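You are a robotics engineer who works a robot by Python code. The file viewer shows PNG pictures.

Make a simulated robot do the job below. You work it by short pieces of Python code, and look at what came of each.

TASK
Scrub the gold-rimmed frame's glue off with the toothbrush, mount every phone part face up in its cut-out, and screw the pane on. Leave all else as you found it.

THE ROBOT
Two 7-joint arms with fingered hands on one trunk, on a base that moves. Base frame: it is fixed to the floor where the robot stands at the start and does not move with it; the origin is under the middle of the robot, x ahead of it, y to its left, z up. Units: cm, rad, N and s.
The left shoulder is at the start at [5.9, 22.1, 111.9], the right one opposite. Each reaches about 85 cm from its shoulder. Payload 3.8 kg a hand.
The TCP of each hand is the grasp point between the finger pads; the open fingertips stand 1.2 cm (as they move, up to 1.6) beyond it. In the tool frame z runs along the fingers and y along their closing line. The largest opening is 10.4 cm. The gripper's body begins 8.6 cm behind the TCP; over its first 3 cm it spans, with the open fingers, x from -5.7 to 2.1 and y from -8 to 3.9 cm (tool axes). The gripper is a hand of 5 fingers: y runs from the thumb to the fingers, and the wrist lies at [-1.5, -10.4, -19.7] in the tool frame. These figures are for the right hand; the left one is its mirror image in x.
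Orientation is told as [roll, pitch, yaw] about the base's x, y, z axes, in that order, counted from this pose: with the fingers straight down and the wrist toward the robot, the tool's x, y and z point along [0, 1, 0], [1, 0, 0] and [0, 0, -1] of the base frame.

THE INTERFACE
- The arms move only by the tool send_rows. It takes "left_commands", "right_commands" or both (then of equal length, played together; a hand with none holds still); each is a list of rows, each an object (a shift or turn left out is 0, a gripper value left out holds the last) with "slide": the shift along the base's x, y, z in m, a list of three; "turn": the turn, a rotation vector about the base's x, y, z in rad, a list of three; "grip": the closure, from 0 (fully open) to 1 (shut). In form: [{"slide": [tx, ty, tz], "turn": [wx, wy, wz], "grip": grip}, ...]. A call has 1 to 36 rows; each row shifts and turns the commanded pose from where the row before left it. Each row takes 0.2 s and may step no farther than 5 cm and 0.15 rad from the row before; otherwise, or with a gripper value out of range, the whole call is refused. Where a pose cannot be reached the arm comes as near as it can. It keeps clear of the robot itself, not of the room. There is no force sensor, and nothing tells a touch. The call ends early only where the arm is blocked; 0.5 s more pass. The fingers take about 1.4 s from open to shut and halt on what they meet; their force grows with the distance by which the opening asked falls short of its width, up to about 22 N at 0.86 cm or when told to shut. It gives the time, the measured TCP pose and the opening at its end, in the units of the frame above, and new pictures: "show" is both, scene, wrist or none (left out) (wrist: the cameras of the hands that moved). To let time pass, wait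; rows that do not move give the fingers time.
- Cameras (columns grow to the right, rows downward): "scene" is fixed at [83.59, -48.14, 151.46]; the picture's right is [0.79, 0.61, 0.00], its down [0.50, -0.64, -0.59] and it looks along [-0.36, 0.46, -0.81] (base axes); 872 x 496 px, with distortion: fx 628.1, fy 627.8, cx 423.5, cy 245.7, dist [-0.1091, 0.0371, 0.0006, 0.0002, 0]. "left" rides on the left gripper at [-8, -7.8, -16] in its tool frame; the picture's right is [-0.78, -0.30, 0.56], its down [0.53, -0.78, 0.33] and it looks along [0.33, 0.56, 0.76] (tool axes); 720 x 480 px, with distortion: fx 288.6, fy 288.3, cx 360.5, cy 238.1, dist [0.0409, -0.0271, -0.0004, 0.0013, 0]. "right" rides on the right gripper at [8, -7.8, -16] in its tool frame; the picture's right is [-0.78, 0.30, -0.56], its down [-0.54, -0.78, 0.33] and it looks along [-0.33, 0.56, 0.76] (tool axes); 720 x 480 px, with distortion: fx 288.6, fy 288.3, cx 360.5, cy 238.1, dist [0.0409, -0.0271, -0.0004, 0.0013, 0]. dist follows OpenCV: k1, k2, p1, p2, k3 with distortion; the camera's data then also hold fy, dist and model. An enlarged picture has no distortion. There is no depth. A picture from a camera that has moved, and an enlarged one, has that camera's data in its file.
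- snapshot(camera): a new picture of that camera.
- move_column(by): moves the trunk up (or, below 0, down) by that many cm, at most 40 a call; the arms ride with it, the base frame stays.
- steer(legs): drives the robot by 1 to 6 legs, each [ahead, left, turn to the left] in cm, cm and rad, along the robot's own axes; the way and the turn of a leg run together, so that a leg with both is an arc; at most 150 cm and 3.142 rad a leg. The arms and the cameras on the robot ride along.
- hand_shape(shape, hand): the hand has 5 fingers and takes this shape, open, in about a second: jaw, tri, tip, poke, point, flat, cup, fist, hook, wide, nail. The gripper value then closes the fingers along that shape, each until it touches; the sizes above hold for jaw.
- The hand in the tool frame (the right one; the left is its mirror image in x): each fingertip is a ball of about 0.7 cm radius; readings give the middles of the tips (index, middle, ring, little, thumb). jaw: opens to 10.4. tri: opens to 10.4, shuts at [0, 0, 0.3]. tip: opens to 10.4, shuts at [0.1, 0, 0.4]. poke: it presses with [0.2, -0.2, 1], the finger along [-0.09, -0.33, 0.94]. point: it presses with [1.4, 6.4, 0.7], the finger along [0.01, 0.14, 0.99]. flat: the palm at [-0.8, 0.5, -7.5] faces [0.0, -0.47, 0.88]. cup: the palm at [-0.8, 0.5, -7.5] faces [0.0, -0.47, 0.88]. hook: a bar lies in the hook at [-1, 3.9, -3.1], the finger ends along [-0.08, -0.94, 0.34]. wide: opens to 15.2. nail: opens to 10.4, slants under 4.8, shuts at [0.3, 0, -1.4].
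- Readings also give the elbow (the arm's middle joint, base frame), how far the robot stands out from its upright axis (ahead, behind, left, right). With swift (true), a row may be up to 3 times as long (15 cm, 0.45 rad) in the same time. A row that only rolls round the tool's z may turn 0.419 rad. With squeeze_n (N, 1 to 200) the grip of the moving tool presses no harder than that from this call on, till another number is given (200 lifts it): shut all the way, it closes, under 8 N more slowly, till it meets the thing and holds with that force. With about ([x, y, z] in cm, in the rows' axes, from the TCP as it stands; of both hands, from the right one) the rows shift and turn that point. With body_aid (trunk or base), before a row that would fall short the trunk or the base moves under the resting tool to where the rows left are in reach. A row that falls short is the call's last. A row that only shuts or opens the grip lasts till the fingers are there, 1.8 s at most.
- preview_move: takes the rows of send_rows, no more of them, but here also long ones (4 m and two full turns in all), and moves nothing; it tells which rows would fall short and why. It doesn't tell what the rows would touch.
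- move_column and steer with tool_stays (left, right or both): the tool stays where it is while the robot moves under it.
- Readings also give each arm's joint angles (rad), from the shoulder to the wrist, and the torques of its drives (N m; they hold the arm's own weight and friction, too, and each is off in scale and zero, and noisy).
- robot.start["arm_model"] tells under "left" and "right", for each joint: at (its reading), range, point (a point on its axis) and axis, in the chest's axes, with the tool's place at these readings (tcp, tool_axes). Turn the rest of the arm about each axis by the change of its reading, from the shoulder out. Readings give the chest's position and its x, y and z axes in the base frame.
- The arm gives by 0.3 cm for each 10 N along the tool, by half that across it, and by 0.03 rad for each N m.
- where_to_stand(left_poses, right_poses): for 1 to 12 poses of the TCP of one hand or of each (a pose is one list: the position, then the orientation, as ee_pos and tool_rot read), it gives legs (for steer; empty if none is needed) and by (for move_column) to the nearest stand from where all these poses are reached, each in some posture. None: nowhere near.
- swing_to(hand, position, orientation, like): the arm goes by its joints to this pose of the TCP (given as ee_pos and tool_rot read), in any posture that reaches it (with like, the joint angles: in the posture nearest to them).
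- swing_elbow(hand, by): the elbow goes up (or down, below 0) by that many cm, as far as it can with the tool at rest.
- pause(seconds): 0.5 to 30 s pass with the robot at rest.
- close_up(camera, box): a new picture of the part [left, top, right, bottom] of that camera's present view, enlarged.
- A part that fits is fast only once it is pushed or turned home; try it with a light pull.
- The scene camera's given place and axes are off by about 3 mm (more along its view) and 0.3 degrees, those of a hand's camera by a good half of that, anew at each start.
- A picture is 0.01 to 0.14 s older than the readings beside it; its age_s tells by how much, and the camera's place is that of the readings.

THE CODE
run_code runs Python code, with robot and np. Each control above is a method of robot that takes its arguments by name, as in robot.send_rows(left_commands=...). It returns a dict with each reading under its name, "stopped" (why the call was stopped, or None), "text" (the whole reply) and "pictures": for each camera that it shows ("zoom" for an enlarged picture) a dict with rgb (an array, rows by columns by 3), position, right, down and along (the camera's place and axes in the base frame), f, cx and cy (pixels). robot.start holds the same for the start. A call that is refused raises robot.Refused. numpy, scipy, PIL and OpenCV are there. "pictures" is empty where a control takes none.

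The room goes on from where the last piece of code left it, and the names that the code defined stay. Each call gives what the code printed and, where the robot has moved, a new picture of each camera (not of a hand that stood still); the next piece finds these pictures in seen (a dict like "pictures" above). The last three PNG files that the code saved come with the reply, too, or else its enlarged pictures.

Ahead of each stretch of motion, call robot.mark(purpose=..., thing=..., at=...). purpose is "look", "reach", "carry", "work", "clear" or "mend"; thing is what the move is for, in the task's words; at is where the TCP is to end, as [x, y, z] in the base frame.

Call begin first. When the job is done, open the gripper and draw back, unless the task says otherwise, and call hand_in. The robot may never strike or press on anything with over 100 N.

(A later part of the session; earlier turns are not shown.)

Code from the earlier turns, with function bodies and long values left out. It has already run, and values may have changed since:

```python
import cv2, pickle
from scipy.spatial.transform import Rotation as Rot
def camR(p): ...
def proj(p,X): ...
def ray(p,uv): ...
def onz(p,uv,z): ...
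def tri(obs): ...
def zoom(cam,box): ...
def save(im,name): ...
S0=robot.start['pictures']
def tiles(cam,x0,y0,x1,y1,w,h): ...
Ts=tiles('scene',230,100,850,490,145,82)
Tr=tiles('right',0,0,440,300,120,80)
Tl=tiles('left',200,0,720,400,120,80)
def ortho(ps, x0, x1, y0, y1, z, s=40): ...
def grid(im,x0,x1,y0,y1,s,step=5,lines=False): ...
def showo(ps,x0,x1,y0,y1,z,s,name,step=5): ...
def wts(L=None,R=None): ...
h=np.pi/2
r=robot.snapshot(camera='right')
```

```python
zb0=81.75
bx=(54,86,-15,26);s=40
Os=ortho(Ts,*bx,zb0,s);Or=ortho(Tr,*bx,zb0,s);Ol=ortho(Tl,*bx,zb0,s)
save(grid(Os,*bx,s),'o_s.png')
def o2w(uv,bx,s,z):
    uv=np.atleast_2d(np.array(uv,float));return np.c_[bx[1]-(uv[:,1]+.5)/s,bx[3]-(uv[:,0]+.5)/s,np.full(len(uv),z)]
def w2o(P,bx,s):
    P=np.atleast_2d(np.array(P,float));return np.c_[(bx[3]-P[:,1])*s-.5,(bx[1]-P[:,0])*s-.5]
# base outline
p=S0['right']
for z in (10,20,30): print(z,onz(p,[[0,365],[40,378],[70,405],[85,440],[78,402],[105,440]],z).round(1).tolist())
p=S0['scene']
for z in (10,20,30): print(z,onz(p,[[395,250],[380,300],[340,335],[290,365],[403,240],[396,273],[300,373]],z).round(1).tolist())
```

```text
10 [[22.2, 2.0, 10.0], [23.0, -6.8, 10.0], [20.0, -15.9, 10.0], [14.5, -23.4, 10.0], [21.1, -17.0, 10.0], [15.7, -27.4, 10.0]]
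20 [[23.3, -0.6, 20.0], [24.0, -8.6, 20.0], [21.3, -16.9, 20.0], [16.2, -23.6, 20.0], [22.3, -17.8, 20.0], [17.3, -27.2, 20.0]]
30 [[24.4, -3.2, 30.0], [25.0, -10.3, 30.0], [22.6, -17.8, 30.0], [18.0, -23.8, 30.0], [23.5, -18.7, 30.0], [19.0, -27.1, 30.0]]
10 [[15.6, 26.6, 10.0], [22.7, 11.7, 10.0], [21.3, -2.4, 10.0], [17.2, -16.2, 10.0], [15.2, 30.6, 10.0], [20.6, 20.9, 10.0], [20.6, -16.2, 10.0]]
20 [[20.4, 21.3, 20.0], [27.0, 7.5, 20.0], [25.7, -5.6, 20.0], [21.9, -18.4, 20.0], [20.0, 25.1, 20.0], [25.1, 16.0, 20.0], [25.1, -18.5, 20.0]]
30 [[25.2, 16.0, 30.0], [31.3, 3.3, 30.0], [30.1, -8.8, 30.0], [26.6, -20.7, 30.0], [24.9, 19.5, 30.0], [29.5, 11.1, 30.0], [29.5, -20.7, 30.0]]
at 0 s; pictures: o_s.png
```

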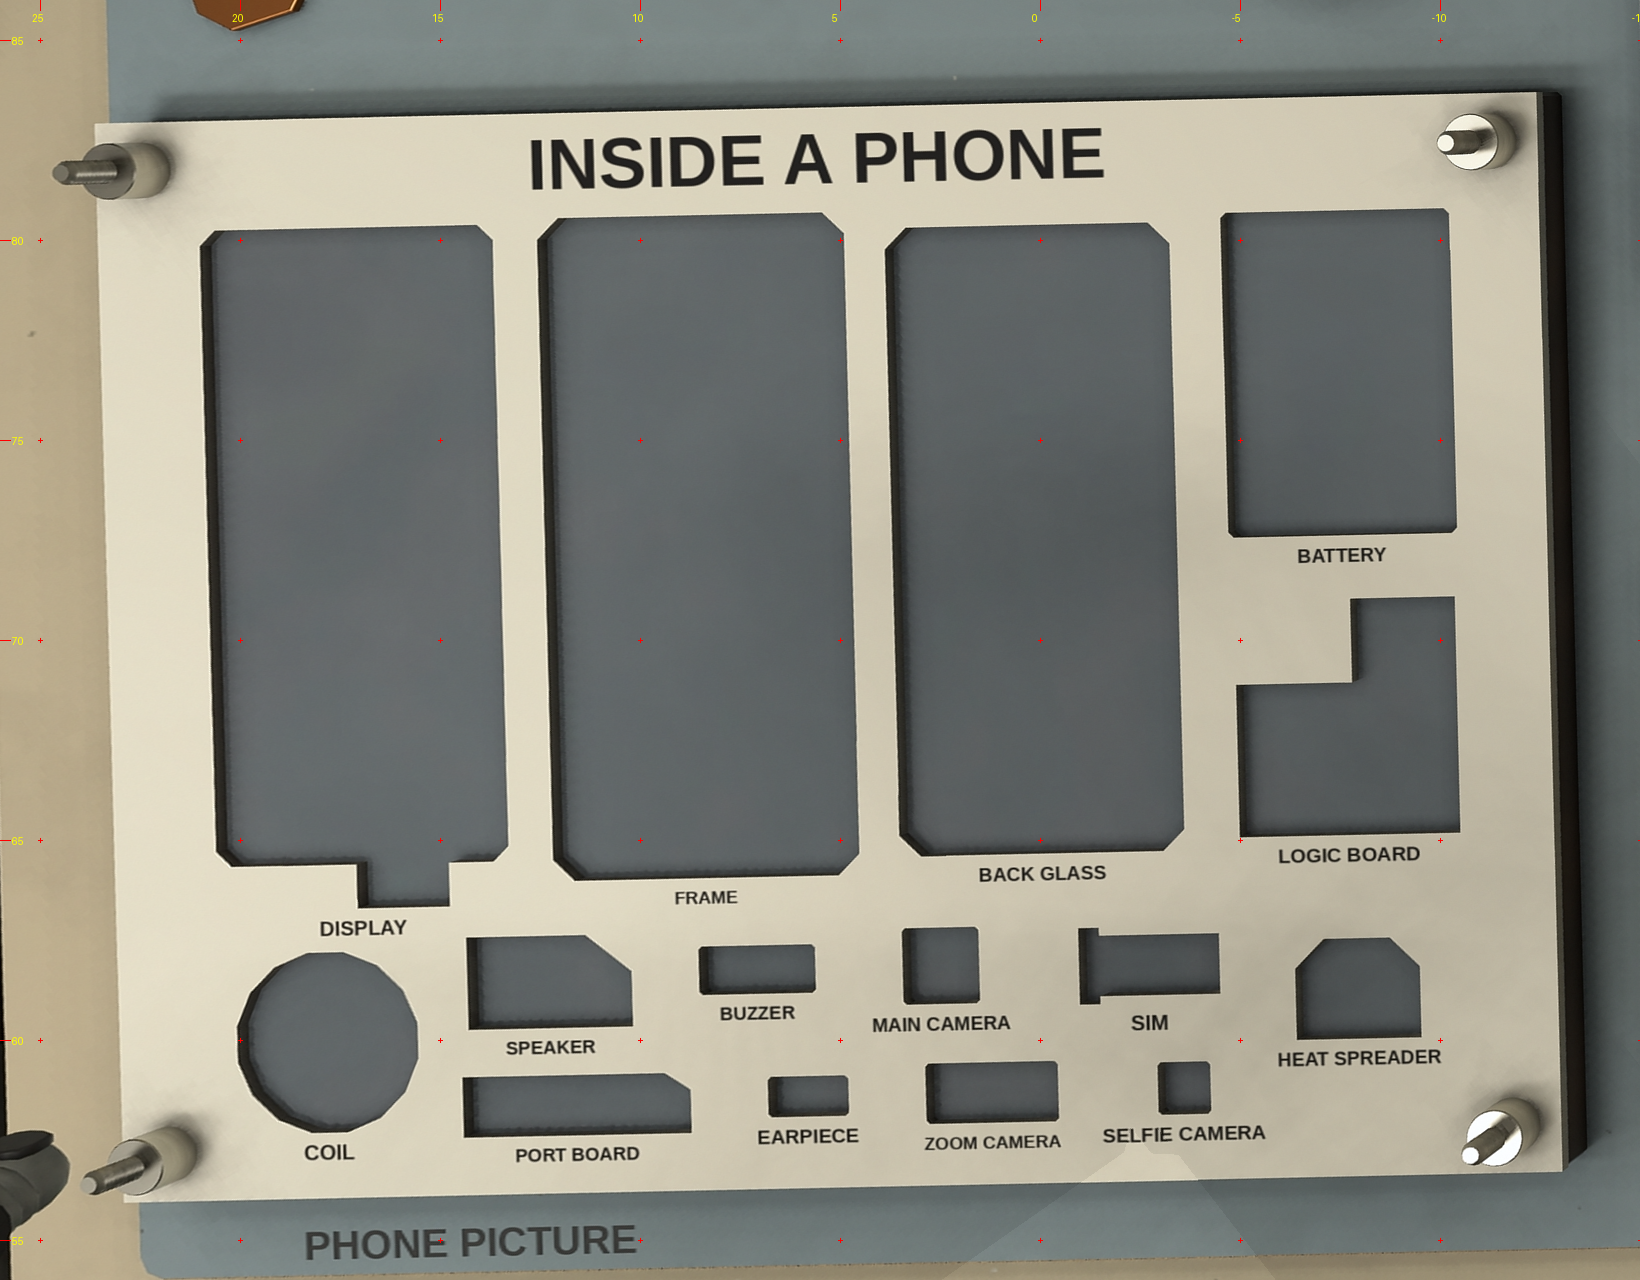

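```python
# label patches in the scene ortho: centre u,v, half w, half h
labs=[(363,928,50,14),(706,897,38,13),(1042,873,70,14),(1341,555,50,13),(1349,855,76,14),(329,1152,32,13),(550,1047,50,13),(757,1013,43,13),(941,1024,74,13),(1149,1023,25,13),(1359,1058,86,13),(577,1154,68,13),(808,1137,56,13),(992,1142,74,13),(1184,1134,86,14),(600,163,80,34),(730,160,60,34),(900,157,55,34),(1040,154,70,34)]
def gray(im): return cv2.cvtColor(im,cv2.COLOR_RGB2GRAY).astype(np.float32)
Gs=gray(Os)
def subpix(res):
    _,m,_,(x,y)=cv2.minMaxLoc(res)
    if 0<x<res.shape[1]-1 and 0<y<res.shape[0]-1:
        dx=.5*(res[y,x-1]-res[y,x+1])/(res[y,x-1]-2*res[y,x]+res[y,x+1]);dy=.5*(res[y-1,x]-res[y+1,x])/(res[y-1,x]-2*res[y,x]+res[y+1,x])
        return x+dx,y+dy,m
    return x,y,0
def matchlabs(O,R=45,thr=0.75,blur=1.2):
    G=cv2.GaussianBlur(gray(O),(0,0),0.8);Gr=cv2.GaussianBlur(Gs,(0,0),blur);out={}
    for i,(u,v,w,h_) in enumerate(labs):
        T=Gr[v-h_:v+h_+1,u-w:u+w+1]
        u0,v0=max(u-w-R,0),max(v-h_-R,0)
        W=G[v0:v+h_+R+1,u0:u+w+R+1]
        if W.std()<1: continue
        x,y,m=subpix(cv2.matchTemplate(W,T,cv2.TM_CCOEFF_NORMED))
        if m>thr: out[i]=(u0+x+w,v0+y+h_,m)
    return out
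mr=matchlabs(Or);ml=matchlabs(Ol)
for nm,m in (('r',mr),('l',ml)):
    print(nm,{i:(round((v[0]-labs[i][0])/s,2),round((v[1]-labs[i][1])/s,2),round(v[2],2)) for i,v in m.items()})
a=zoom('scene',[580,360,640,400]);b=zoom('right',[240,15,290,50]);c=zoom('left',[465,68,515,102])
ZA,ZB,ZC=a,b,c
```

```text
r {2: (np.float32(-0.7), np.float32(0.06), 0.91), 3: (np.float32(-0.55), np.float32(-0.18), 0.95), 4: (np.float32(-0.52), np.float32(0.02), 0.89), 7: (np.float32(-0.86), np.float32(0.18), 0.96), 8: (np.float32(-0.74), np.float32(0.16), 0.9), 9: (np.float32(-0.63), np.float32(0.15), 0.98), 10: (np.float32(-0.5), np.float32(0.15), 0.89), 12: (np.float32(-0.82), np.float32(0.26), 0.95), 13: (np.float32(-0.7), np.float32(0.24), 0.91), 14: (np.float32(-0.59), np.float32(0.22), 0.92)}
l {0: (np.float32(-0.23), np.float32(0.65), 0.94), 1: (np.float32(-0.01), np.float32(0.57), 0.97), 2: (np.float32(0.2), np.float32(0.51), 0.91), 3: (np.float32(0.4), np.float32(0.21), 0.94), 4: (np.float32(0.42), np.float32(0.44), 0.85), 6: (np.float32(-0.1), np.float32(0.71), 0.95), 7: (np.float32(0.03), np.float32(0.65), 0.96), 8: (np.float32(0.15), np.float32(0.63), 0.89), 9: (np.float32(0.29), np.float32(0.6), 0.97), 10: (np.float32(0.43), np.float32(0.6), 0.84), 11: (np.float32(-0.08), np.float32(0.78), 0.9), 12: (np.float32(0.07), np.float32(0.73), 0.94), 13: (np.float32(0.2), np.float32(0.7), 0.88), 14: (np.float32(0.32), np.float32(0.68), 0.9), 15: (np.float32(-0.13), np.float32(0.05), 0.94), 16: (np.float32(-0.06), np.float32(0.02), 0.98), 17: (np.float32(0.07), np.float32(-0.03), 0.97), 18: (np.float32(0.17), np.float32(-0.05), 0.97)}
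at 0 s; pictures: 138_zoom.png, 139_zoom.png, 140_zoom.png
```

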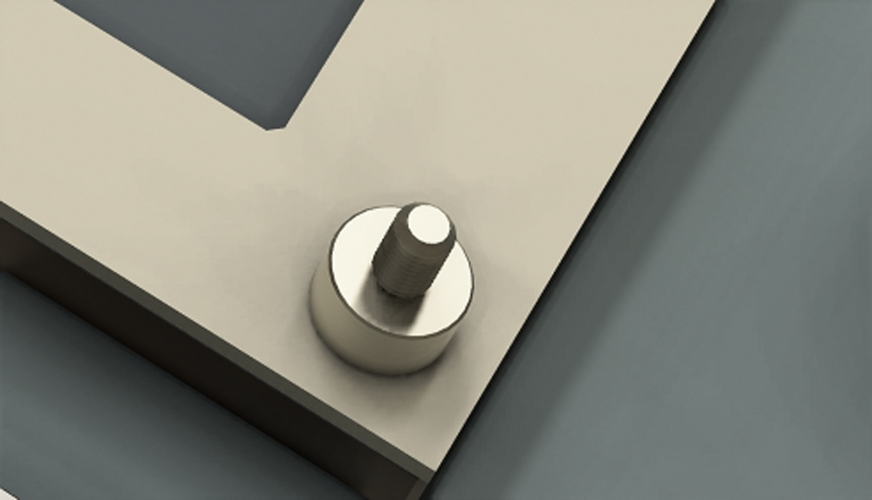

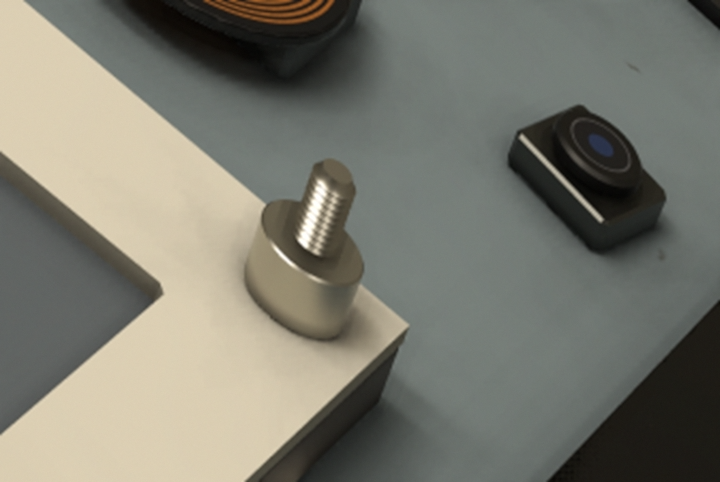

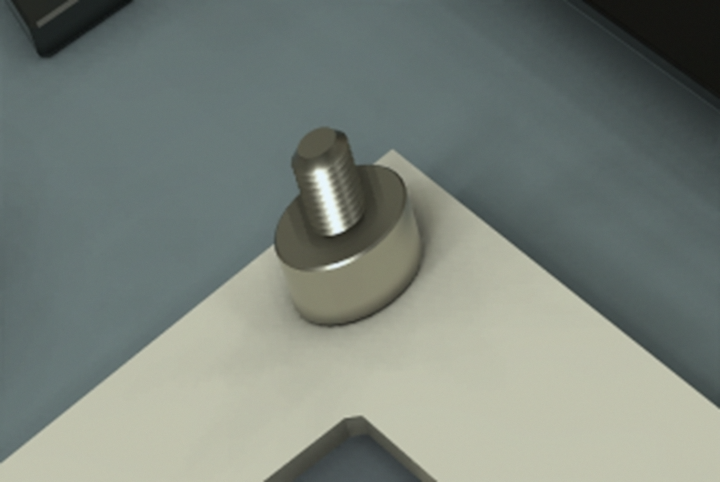

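```python
from scipy.optimize import least_squares
VIEWS=[]  # dict(cam, pos, R, obs{key:normalised xy})
def nxy(p,X):
    c=(np.atleast_2d(X)-p['position'])@camR(p).T;return c[:,:2]/c[:,2:]
def orthoR(p):
    U,_,Vt=np.linalg.svd(camR(p));return U@Vt
def mkview(cam,p): return dict(cam=cam,pos=np.array(p['position'],float),R=orthoR(p),obs={})
vs=mkview('scene',S0['scene']);vr=mkview('right',S0['right']);vl=mkview('left',S0['left'])
for i,(u,v,_,_) in enumerate(labs): vs['obs'][i]=nxy(S0['scene'],o2w((u,v),bx,s,zb0))[0]
for i,m in mr.items(): vr['obs'][i]=nxy(S0['right'],o2w(m[:2],bx,s,zb0))[0]
for i,m in ml.items(): vl['obs'][i]=nxy(S0['left'],o2w(m[:2],bx,s,zb0))[0]
def addobs(v,key,p,uv): v['obs'][key]=(np.array(uv,float)-[p['cx'],p['cy']])/p['f']
a=zoom('scene',[420,250,480,300]);b=zoom('right',[140,95,200,140]);c=zoom('left',[620,190,680,240])
for key,ua,ub,uc in [('cNR',(194,339),(344,429),(591,301)),('sNR',(322,237),(313,181),(372,194)),('pNR',(321,285),(308,246),(349,243))]:
    addobs(vs,key,a,ua);addobs(vr,key,b,ub);addobs(vl,key,c,uc)
for key,ua,ub,uc in [('cFR',(435,472),(409,326),(392,149)),('sFR',(428,224),(333,171),(317,142)),('pFR',(402,272),(313,242),(341,218))]:
    addobs(vs,key,ZA,ua);addobs(vr,key,ZB,ub);addobs(vl,key,ZC,uc)
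VIEWS=[vs,vr,vl]
CAL={c:np.zeros(6) for c in ('scene','left','right')}
def applyd(pos,R,d):
    return pos+d[:3]@R, Rot.from_rotvec(d[3:]).as_matrix().T@R
PRI={'scene':np.array([.25,.25,.45,.0045,.0045,.0045]),'left':np.array([.16,.16,.25,.0028,.0028,.0028])};PRI['right']=PRI['left']
PTS={}
def BA(verbose=True,vn=(0.03,0.001)):
    global ZB_
    keys=sorted({k for v in VIEWS for k in v['obs']},key=str)
    keys=[k for k in keys if sum(k in v['obs'] for v in VIEWS)>=2 or isinstance(k,int)]
    flat=[k for k in keys if isinstance(k,int) or k[0]=='c']
    hv=[v for v in VIEWS if v['cam']!='scene']
    x0=[np.concatenate([CAL[c] for c in ('scene','left','right')]),[81.9],np.zeros(6*len(hv))]
    for k in keys:
        if k not in PTS:
            v=[v for v in VIEWS if k in v['obs']][0];d=np.r_[v['obs'][k],1]@v['R'];PTS[k]=v['pos']+d*(82-v['pos'][2])/d[2]
        x0.append(PTS[k][:2] if k in flat else PTS[k])
    x0=np.concatenate(x0)
    def unpack(x):
        cal={c:x[6*i:6*i+6] for i,c in enumerate(('scene','left','right'))};zb=x[18];o=19
        nv={}
        for v in hv: nv[id(v)]=x[o:o+6];o+=6
        P={}
        for k in keys:
            if k in flat: P[k]=np.r_[x[o:o+2],zb];o+=2
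            else: P[k]=x[o:o+3];o+=3
        return cal,zb,nv,P
    def res(x):
        cal,zb,nv,P=unpack(x);r=[cal[c]/PRI[c] for c in cal]
        for v in VIEWS:
            d=cal[v['cam']]
            if id(v) in nv: d=d+nv[id(v)];r.append(nv[id(v)]/np.repeat(vn,3))
            pos,R=applyd(v['pos'],v['R'],d)
            ks=[k for k in v['obs'] if k in P]
            if not ks: continue
            c=(np.array([P[k] for k in ks])-pos)@R.T
            r.append(((c[:,:2]/c[:,2:]-np.array([v['obs'][k] for k in ks]))*c[:,2:]/0.015).ravel())
        return np.concatenate(r)
    sol=least_squares(res,x0,loss='soft_l1',f_scale=2.0,x_scale='jac')
    cal,zb,nv,P=unpack(sol.x);CAL.update(cal);PTS.update(P);ZB_=zb
    for v in hv: v['dn']=nv[id(v)]
    if verbose:
        C=np.sqrt(np.diag(np.linalg.inv(sol.jac.T@sol.jac)))
        for i,c in enumerate(cal): print(c,cal[c].round(4),'+-',C[6*i:6*i+6].round(4))
        print('zb',zb,C[18],'rms',np.sqrt(np.mean(sol.fun**2)))
        print({k:P[k].round(2).tolist() for k in P if not isinstance(k,int)})
BA()
def fix(p,cam,dn=None):
    q=dict(p);d=CAL[cam]+(0 if dn is None else dn)
    pos,R=applyd(np.array(p['position'],float),orthoR(p),d)
    q['position']=pos;q['right'],q['down'],q['along']=R;return q
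```

```text
scene [-0.2093 -0.4682 -0.2517  0.0026 -0.0051 -0.0014] +- [0.1797 0.2187 0.333  0.001  0.0017 0.0016]
left [-0.0141 -0.0322  0.3635 -0.0025  0.0009  0.0023] +- [0.1332 0.123  0.1915 0.0017 0.0015 0.0018]
right [ 0.0362  0.0243  0.153  -0.0022 -0.0002 -0.0018] +- [0.1262 0.133  0.1702 0.0016 0.0014 0.0018]
zb 82.35196774998822 0.2871440171324128 rms 0.45156135568639905
{'cFR': [82.95, -12.42, 82.35], 'cNR': [55.98, -13.12, 82.35], 'pFR': [81.72, -11.25, 83.24], 'pNR': [57.13, -11.9, 83.24], 'sFR': [81.71, -11.24, 84.35], 'sNR': [57.13, -11.89, 84.34]}
at 0 s; pictures: 141_zoom.png, 142_zoom.png, 143_zoom.png
```

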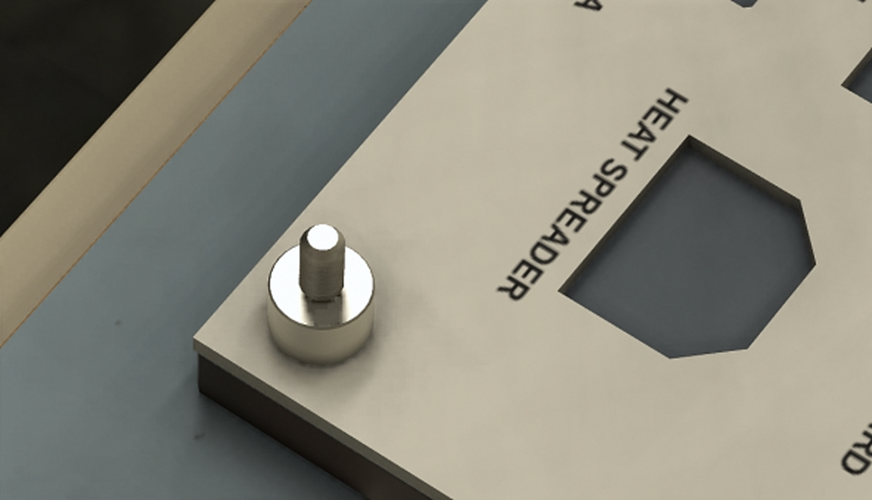

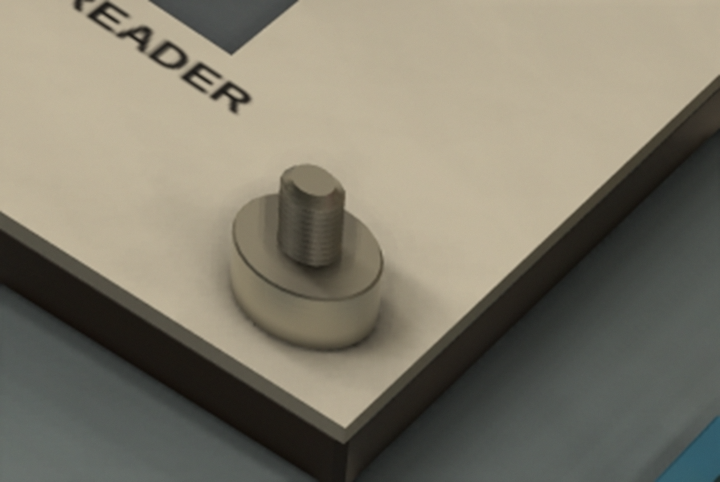

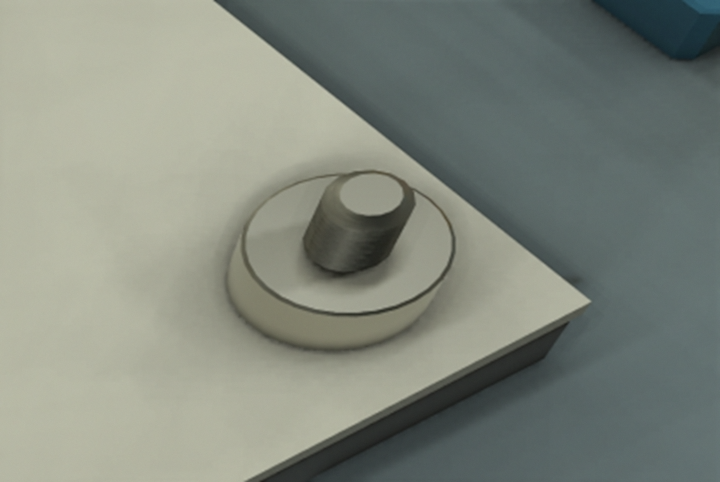

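```python
R0=np.array([[0,1,0],[1,0,0],[0,0,-1.]]).T  # columns: tool axes in base
def Rt(rpy): return Rot.from_euler('xyz',rpy).as_matrix()@R0
def rpy_of(R): return Rot.from_matrix(R@R0.T).as_euler('xyz')
ST=robot.start
def tipsW(st,hand):
    return np.array(st[hand+'_ee_pos'])+np.array(st[hand+'_fingertips'])@Rt(st[hand+'_tool_rot']).T
def zoomat(cam,p,X,halfw):
    uv=proj(p,X)[0];W,H=(872,496) if cam=='scene' else (720,480)
    hh=halfw*H/W
    u=np.clip(uv[0],halfw,W-halfw);v=np.clip(uv[1],hh,H-hh)
    return zoom(cam,[u-halfw,v-hh,u+halfw,v+hh])
def drawballs(q,P,r=0.7,col=(255,0,0),im=None):
    im=q['rgb'].copy() if im is None else im
    for X in P:
        d=X-q['position'];d/=np.linalg.norm(d);e1=np.cross(d,[0,0,1.]);e1/=np.linalg.norm(e1);e2=np.cross(d,e1)
        t=np.linspace(0,2*np.pi,60);C=X+r*(np.outer(np.cos(t),e1)+np.outer(np.sin(t),e2))
        cv2.polylines(im,[(proj(q,C)*16).astype(np.int32)],True,col,1,cv2.LINE_AA,4)
    return im
ims=[]
for cam,hand,i,hw in [('scene','right',1,50),('scene','left',1,50),('scene','left',4,50),('right','right',0,45),('right','right',4,45),('left','left',4,45)]:
    P=tipsW(ST,hand);q=fix(zoomat(cam,S0[cam],P[i],hw),cam)
    ims.append(cv2.resize(drawballs(q,P),(720,440)))
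save(np.vstack([np.hstack(ims[:2]),np.hstack(ims[2:4]),np.hstack(ims[4:])]),'tips.png')
Fs=[fix(p,'scene') for p in Ts];Fr=[fix(p,'right',vr['dn']) for p in Tr];Fl=[fix(p,'left',vl['dn']) for p in Tl]
def zsearch(A,B,box,zs,s=40):
    out=[]
    for z in zs:
        a_=gray(ortho(A,*box,z,s));b_=gray(ortho(B,*box,z,s))
        a_=cv2.GaussianBlur(a_,(0,0),1)-cv2.GaussianBlur(a_,(0,0),8);b_=cv2.GaussianBlur(b_,(0,0),1)-cv2.GaussianBlur(b_,(0,0),8)
        out.append(np.corrcoef(a_.ravel(),b_.ravel())[0,1])
    i=int(np.argmax(out));return round(zs[i],2),round(out[i],2)
print('mat',zsearch(Fs,Fl,(53.2,54.8,10.8,14.5),np.arange(80.4,81.6,.04)))
```

```text
mat (np.float64(81.08), np.float64(0.96))
at 0 s; pictures: tips.png
```

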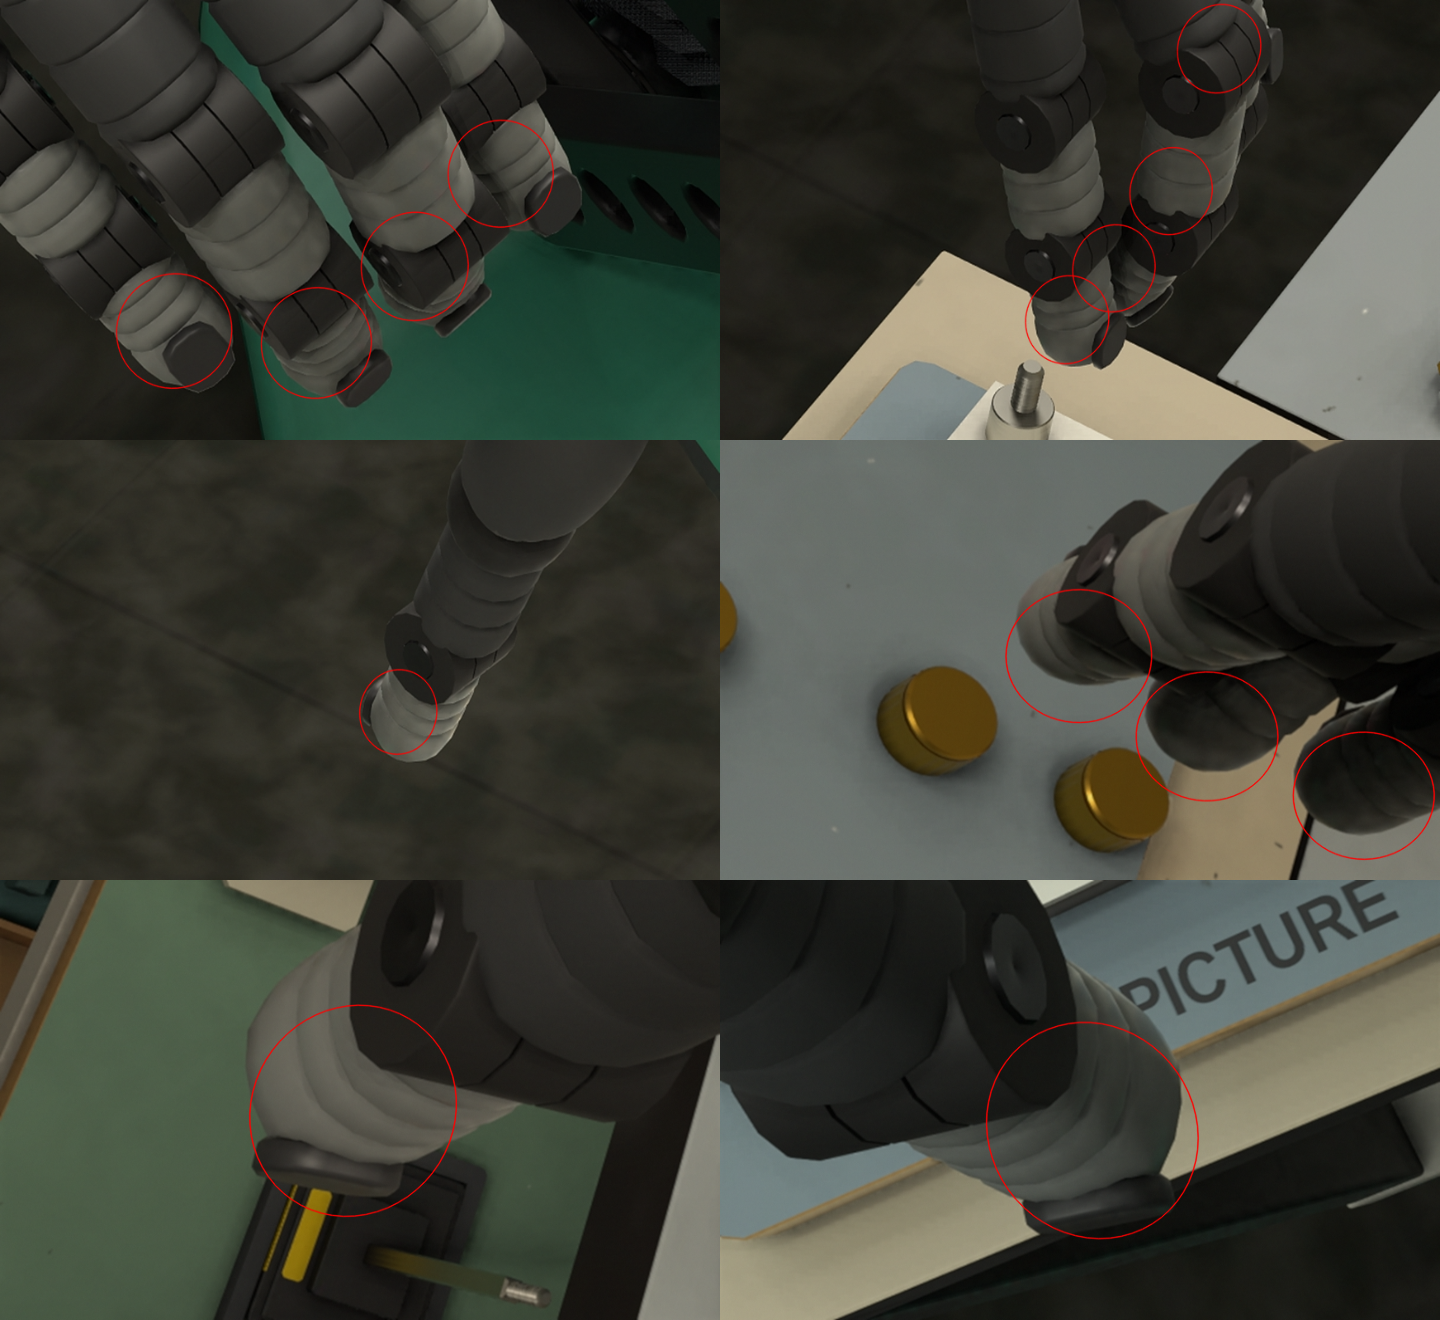

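```python
AM=robot.start['arm_model']
def rotm(a,t):
    K=np.array([[0,-a[2],a[1]],[a[2],0,-a[0]],[-a[1],a[0],0]]);return np.eye(3)+np.sin(t)*K+(1-np.cos(t))*K@K
ARM={}
for h_ in AM:
    m=AM[h_];ax=np.array(m['axis']);ax/=np.linalg.norm(ax,axis=1)[:,None]
    U,_,Vt=np.linalg.svd(np.array(m['tool_axes']).T)
    ARM[h_]=dict(at=np.array(m['at']),rng=np.array(m['range']),pt=np.array(m['point']),ax=ax,tcp=np.array(m['tcp']),R=U@Vt)
def fk(hand,q,full=False):
    m=ARM[hand];R=np.eye(3);t=np.zeros(3);P=[];A=[]
    for i in range(7):
        P.append(R@m['pt'][i]+t);A.append(R@m['ax'][i])
        Ri=rotm(m['ax'][i],q[i]-m['at'][i]);t=R@(m['pt'][i]-Ri@m['pt'][i])+t;R=R@Ri
    p=R@m['tcp']+t;Rr=R@m['R']
    return (p,Rr,np.array(P),np.array(A)) if full else (p,Rr)
def chest_of(st): return np.array(st['chest position']),np.array(st['chest axes']).T
def ik(hand,p,R,chest,q0,it=80,margin=0.03):
    c,C=chest;p=C.T@(np.array(p)-c);R=C.T@R;m=ARM[hand];q=np.array(q0,float);lo=m['rng'][:,0]+margin;hi=m['rng'][:,1]-margin
    for k in range(it):
        pp,RR,P,A=fk(hand,q,True)
        e=np.r_[(p-pp)/30,Rot.from_matrix(R@RR.T).as_rotvec()]
        if np.linalg.norm(e)<3e-4: break
        J=np.vstack([np.cross(A,pp-P).T/30,A.T])
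        w=np.ones(7)
        for _ in range(2):
            Jw=J*w;dq=w*(Jw.T@np.linalg.solve(Jw@Jw.T+2e-3*np.eye(6),e))
            bad=((q<=lo+1e-6)&(dq<0))|((q>=hi-1e-6)&(dq>0))
            if not bad.any():break
            w[bad]=0
        n=np.abs(dq).max()
        if n>0.4:dq*=0.4/n
        q=np.clip(q+dq,lo,hi)
    return q,np.linalg.norm(e)
rng_=np.random.default_rng(0)
def iks(hand,p,R,chest,n=8):
    m=ARM[hand];out=[]
    seeds=[ARM['left']['at'],ARM['right']['at']]+[rng_.uniform(m['rng'][:,0],m['rng'][:,1]) for _ in range(n)]
    for s_ in seeds:
        q,e=ik(hand,p,R,chest,s_)
        if e<2e-3: out.append(q)
    return out
def marg(hand,q):
    r=ARM[hand]['rng'];return np.minimum(q-r[:,0],r[:,1]-q).min()
c,C=chest_of(ST)
for h_ in ('left','right'):
    p,R,P,A=fk(h_,ST[h_+'_joint angles'],True);print(c+C@p,ST[h_+'_ee_pos']);print((c+P@C.T).round(1))
for tgt in ([80,-33.9,102],[75,-33.9,82],[68,-33.9,82]):
    d=(np.array(tgt)-ST['right_ee_pos'])/100
    print(robot.preview_move(right_commands=[{'slide':d.tolist()}])['text'])
```

```text
[56.39725614  7.74281452 99.93179762] [56.38, 7.8, 99.96]
[[  5.9  15.1 111.9]
 [  5.9  22.  111.9]
 [ 12.5  22.9 106.2]
 [ 29.8  23.8  94.9]
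 [ 36.7  19.1 101.9]
 [ 46.    9.2 119.7]
 [ 49.3   9.2 115.3]]
[ 41.40603762 -33.91667724 101.9564424 ] [41.35, -33.88, 101.98]
[[  5.9 -15.3 111.9]
 [  5.9 -22.2 111.9]
 [  3.5 -29.7 115.8]
 [  0.7 -47.7 125.5]
 [ 11.3 -45.3 125.2]
 [ 31.  -35.4 121.7]
 [ 34.3 -35.4 117.3]]
right hand would fall short: row 1 (row 1: the arm is stretched; short by 3.7 cm and 0.0 rad; no clear posture reaches the last pose from here; it does with the base 10.0 cm ahead and 0.0 to the left; it does with the tool turned by [0.0, -0.524, 0.0] rad about the base axes; with body_aid the robot looks for a place from which the rows are in reach)
right fingertips at the last pose, as now bent (base frame): [[85.9, -33.3, 101.7], [86.0, -35.0, 101.6], [86.0, -36.7, 102.0], [85.8, -38.2, 103.9], [74.2, -33.9, 101.8]]
every row is in reach
right fingertips at the last pose, as now bent (base frame): [[80.9, -33.3, 81.7], [81.0, -35.0, 81.6], [81.0, -36.7, 82.0], [80.8, -38.2, 83.9], [69.2, -33.9, 81.8]]
every row is in reach
right fingertips at the last pose, as now bent (base frame): [[73.9, -33.3, 81.7], [74.0, -35.0, 81.6], [74.0, -36.7, 82.0], [73.8, -38.2, 83.9], [62.2, -33.9, 81.8]]
at 0 s; pictures: scene
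```

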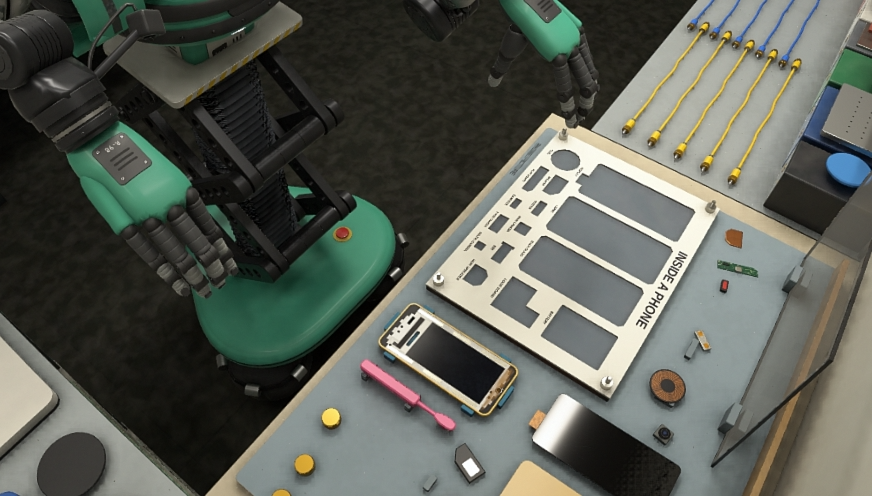

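```python
for x in (76,78,80,82,84,87,90):
    d=(np.array([x,-20.7,81.5])-ST['right_ee_pos'])/100
    print(x,robot.preview_move(right_commands=[{'slide':d.tolist()}])['text'].split('\n')[0])
showo(Fr,50,105,-60,0,81.08,24,'o_r.png')
```

```text
76 every row is in reach
78 right hand would fall short: row 1 (row 1: the arm is stretched; short by 0.5 cm and 0.0 rad; the last pose is in reach with the trunk moved by -10.0 cm; with body_aid the robot looks for a place from which the rows are in reach)
80 right hand would fall short: row 1 (row 1: the arm is stretched; short by 2.6 cm and 0.0 rad; the last pose is in reach with the trunk moved by -15.0 cm; with body_aid the robot looks for a place from which the rows are in reach)
82 right hand would fall short: row 1 (row 1: the arm is stretched; short by 4.7 cm and 0.0 rad; the last pose is in reach with the trunk moved by -10.0 cm; with body_aid the robot looks for a place from which the rows are in reach)
84 right hand would fall short: row 1 (row 1: the arm is stretched; short by 6.9 cm and 0.0 rad; the last pose is in reach with the trunk moved by -15.0 cm; with body_aid the robot looks for a place from which the rows are in reach)
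87 right hand would fall short: row 1 (row 1: the arm is stretched; short by 10.1 cm and 0.0 rad; no clear posture reaches the last pose from here; it does with the base 10.0 cm ahead and 0.0 to the left and the trunk moved by -15.0; with body_aid the robot looks for a place from which the rows are in reach)
90 right hand would fall short: row 1 (row 1: the arm is stretched; short by 13.2 cm and 0.0 rad; no clear posture reaches the last pose from here; it does with the base 10.0 cm ahead and 0.0 to the left and the trunk moved by -15.0; with body_aid the robot looks for a place from which the rows are in reach)
at 0 s; pictures: scene, o_r.png
```

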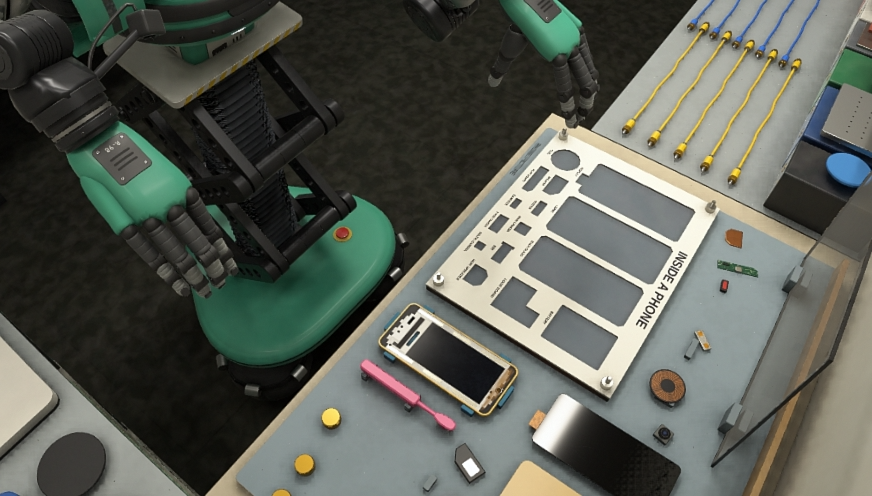

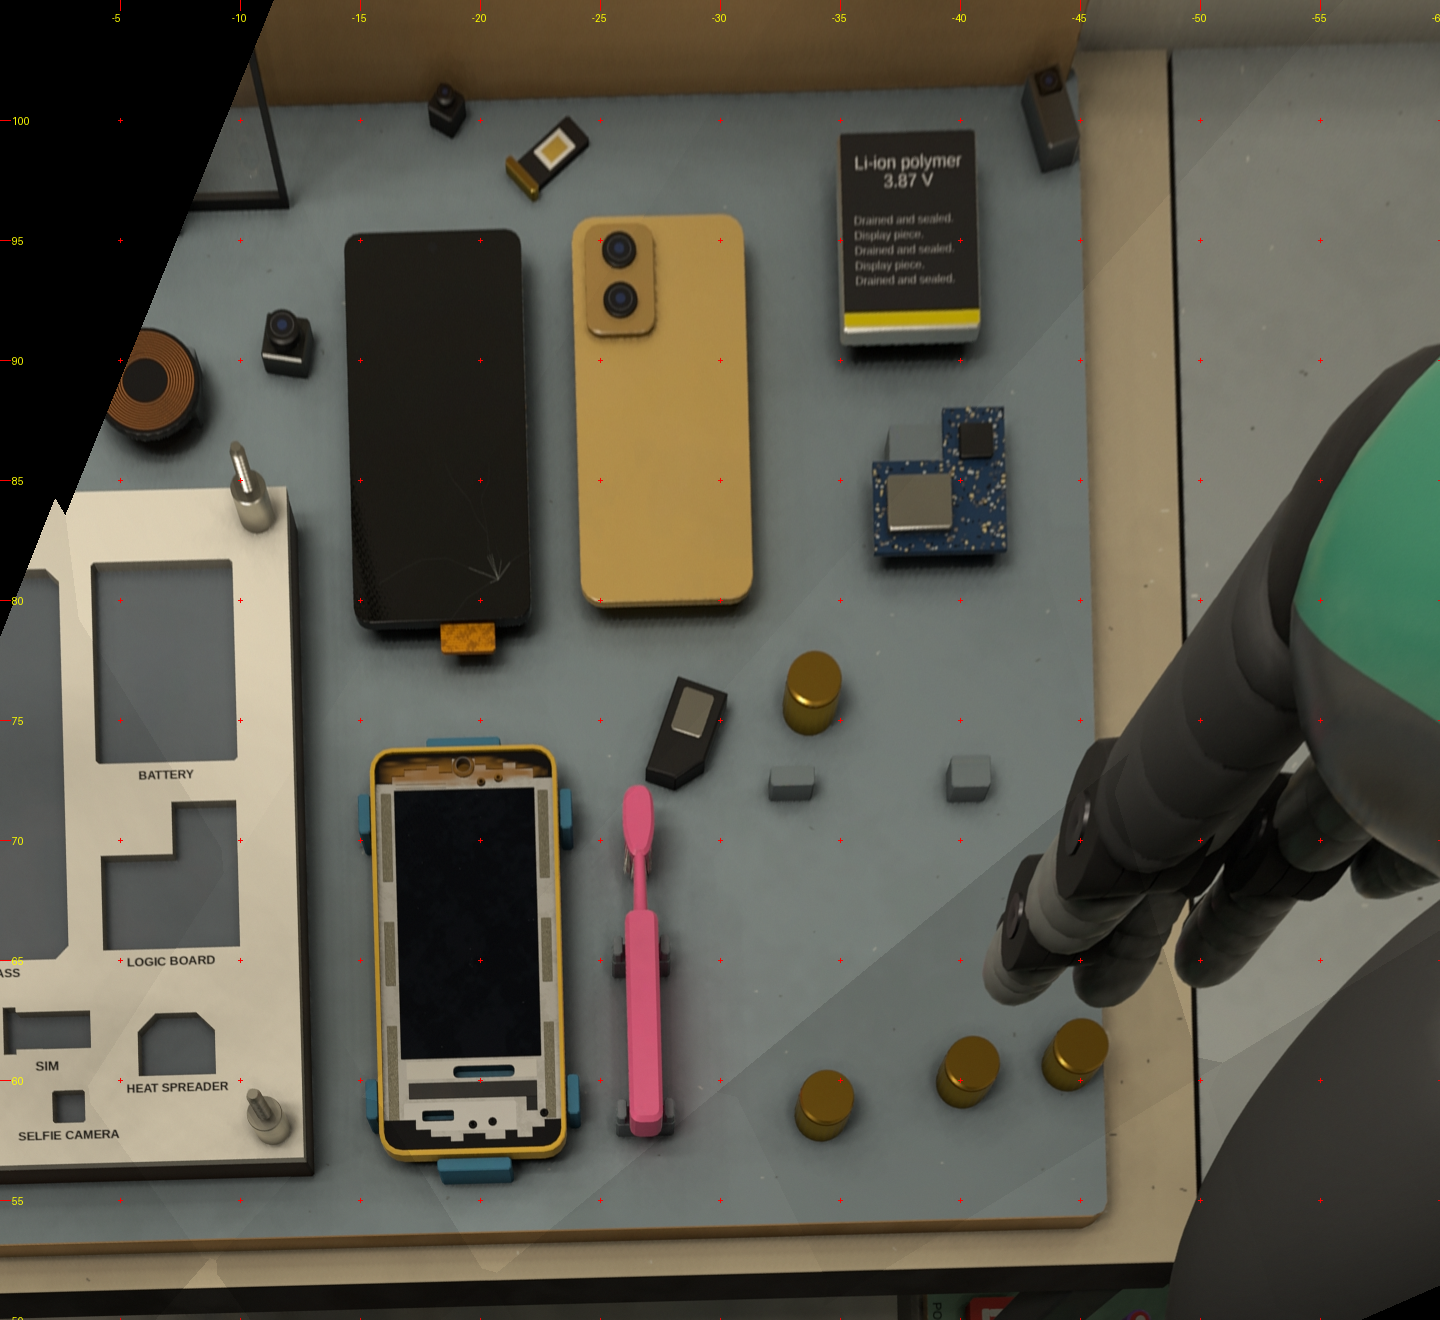

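```python
def cur(cam): return robot.snapshot(camera=cam)['pictures'][cam]
def Zm(cam,X,hw,p=None):
    p=cur(cam) if p is None else p
    return fix(zoomat(cam,p,X,hw),cam)
a=Zm('scene',[66,-25,82.5],55,S0['scene']);b=Zm('right',[66,-25,82.5],50,S0['right']);c=Zm('left',[70,-24,82.5],45,S0['left'])
```

```text
at 0 s; pictures: 162_zoom.png, 163_zoom.png, 164_zoom.png
```

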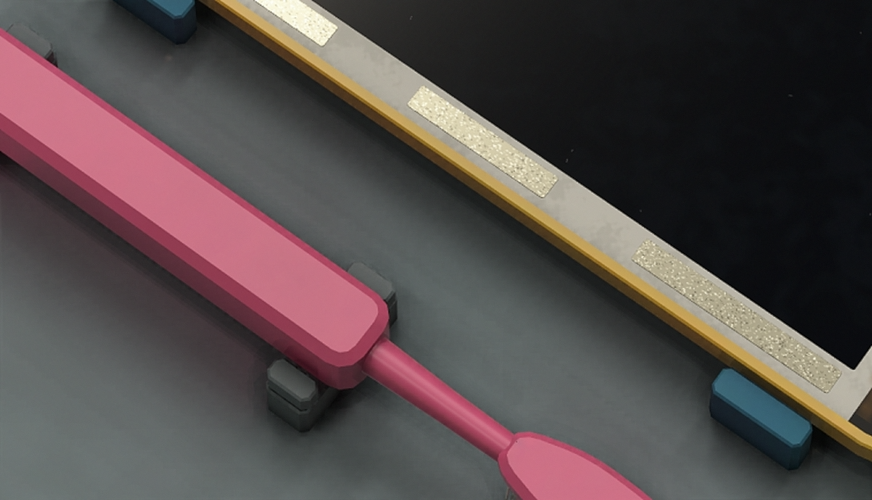

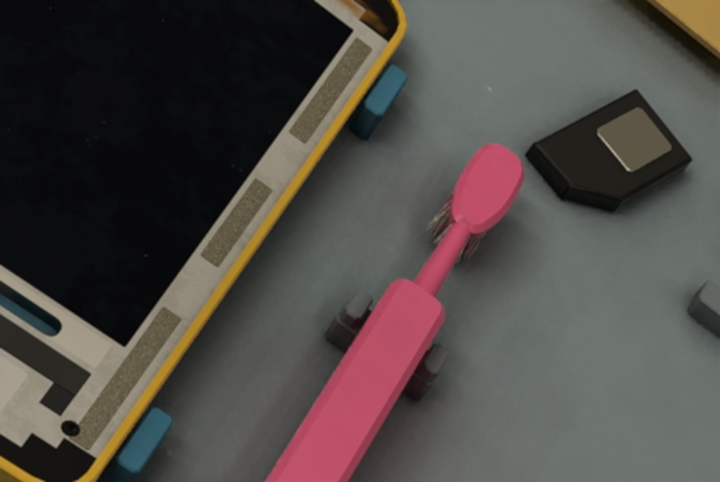

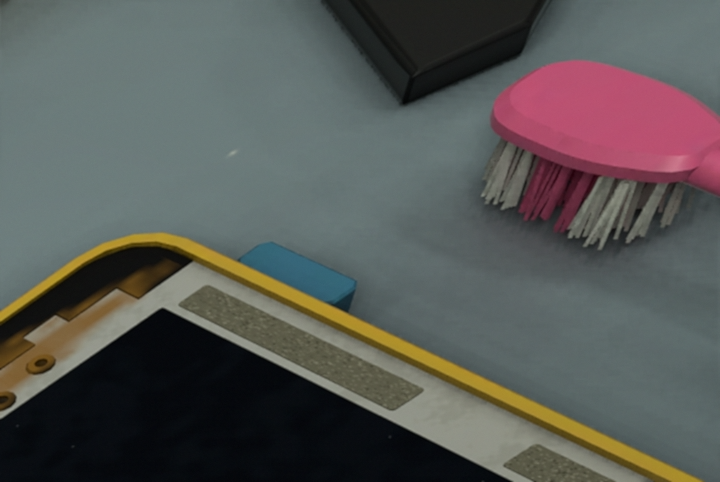

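```python
def T(*obs):
    X,e=tri(obs);return X.round(2).tolist(),np.round(e,2).tolist()
print('glue far end outer',T((a,(830,393)),(b,(372,49)),(c,(208,285))))
print('glue far strip near end inner',T((a,(649,240)),(b,(290,130)),(c,(391,409))))
print('frame plate',zsearch(Fs,Fr,(57,60.5,-22.3,-17),np.arange(81.2,83,.04)))
print('handle top',T((a,(362,322)),(b,(418,297))))
for z in (82.25,):
    save(np.hstack([grid(ortho(F_,54,75,-29,-14,z,36),54,75,-29,-14,36,1) for F_ in (Fs,Fr,Fl)]),'o.png')
z=83.4
save(np.hstack([grid(ortho(F_,54,75,-31,-22,z,44),54,75,-31,-22,44,1) for F_ in (Fs,Fr,Fl)]),'o2.png')
```

```text
glue far end outer ([71.02, -22.9, 82.14], [0.03, 0.0, 0.03])
glue far strip near end inner ([67.49, -22.6, 82.16], [0.0, 0.01, 0.01])
frame plate (np.float64(82.16), np.float64(0.93))
handle top ([65.1, -26.59, 83.01], [0.04, 0.04])
at 0 s; pictures: o.png, o2.png
```

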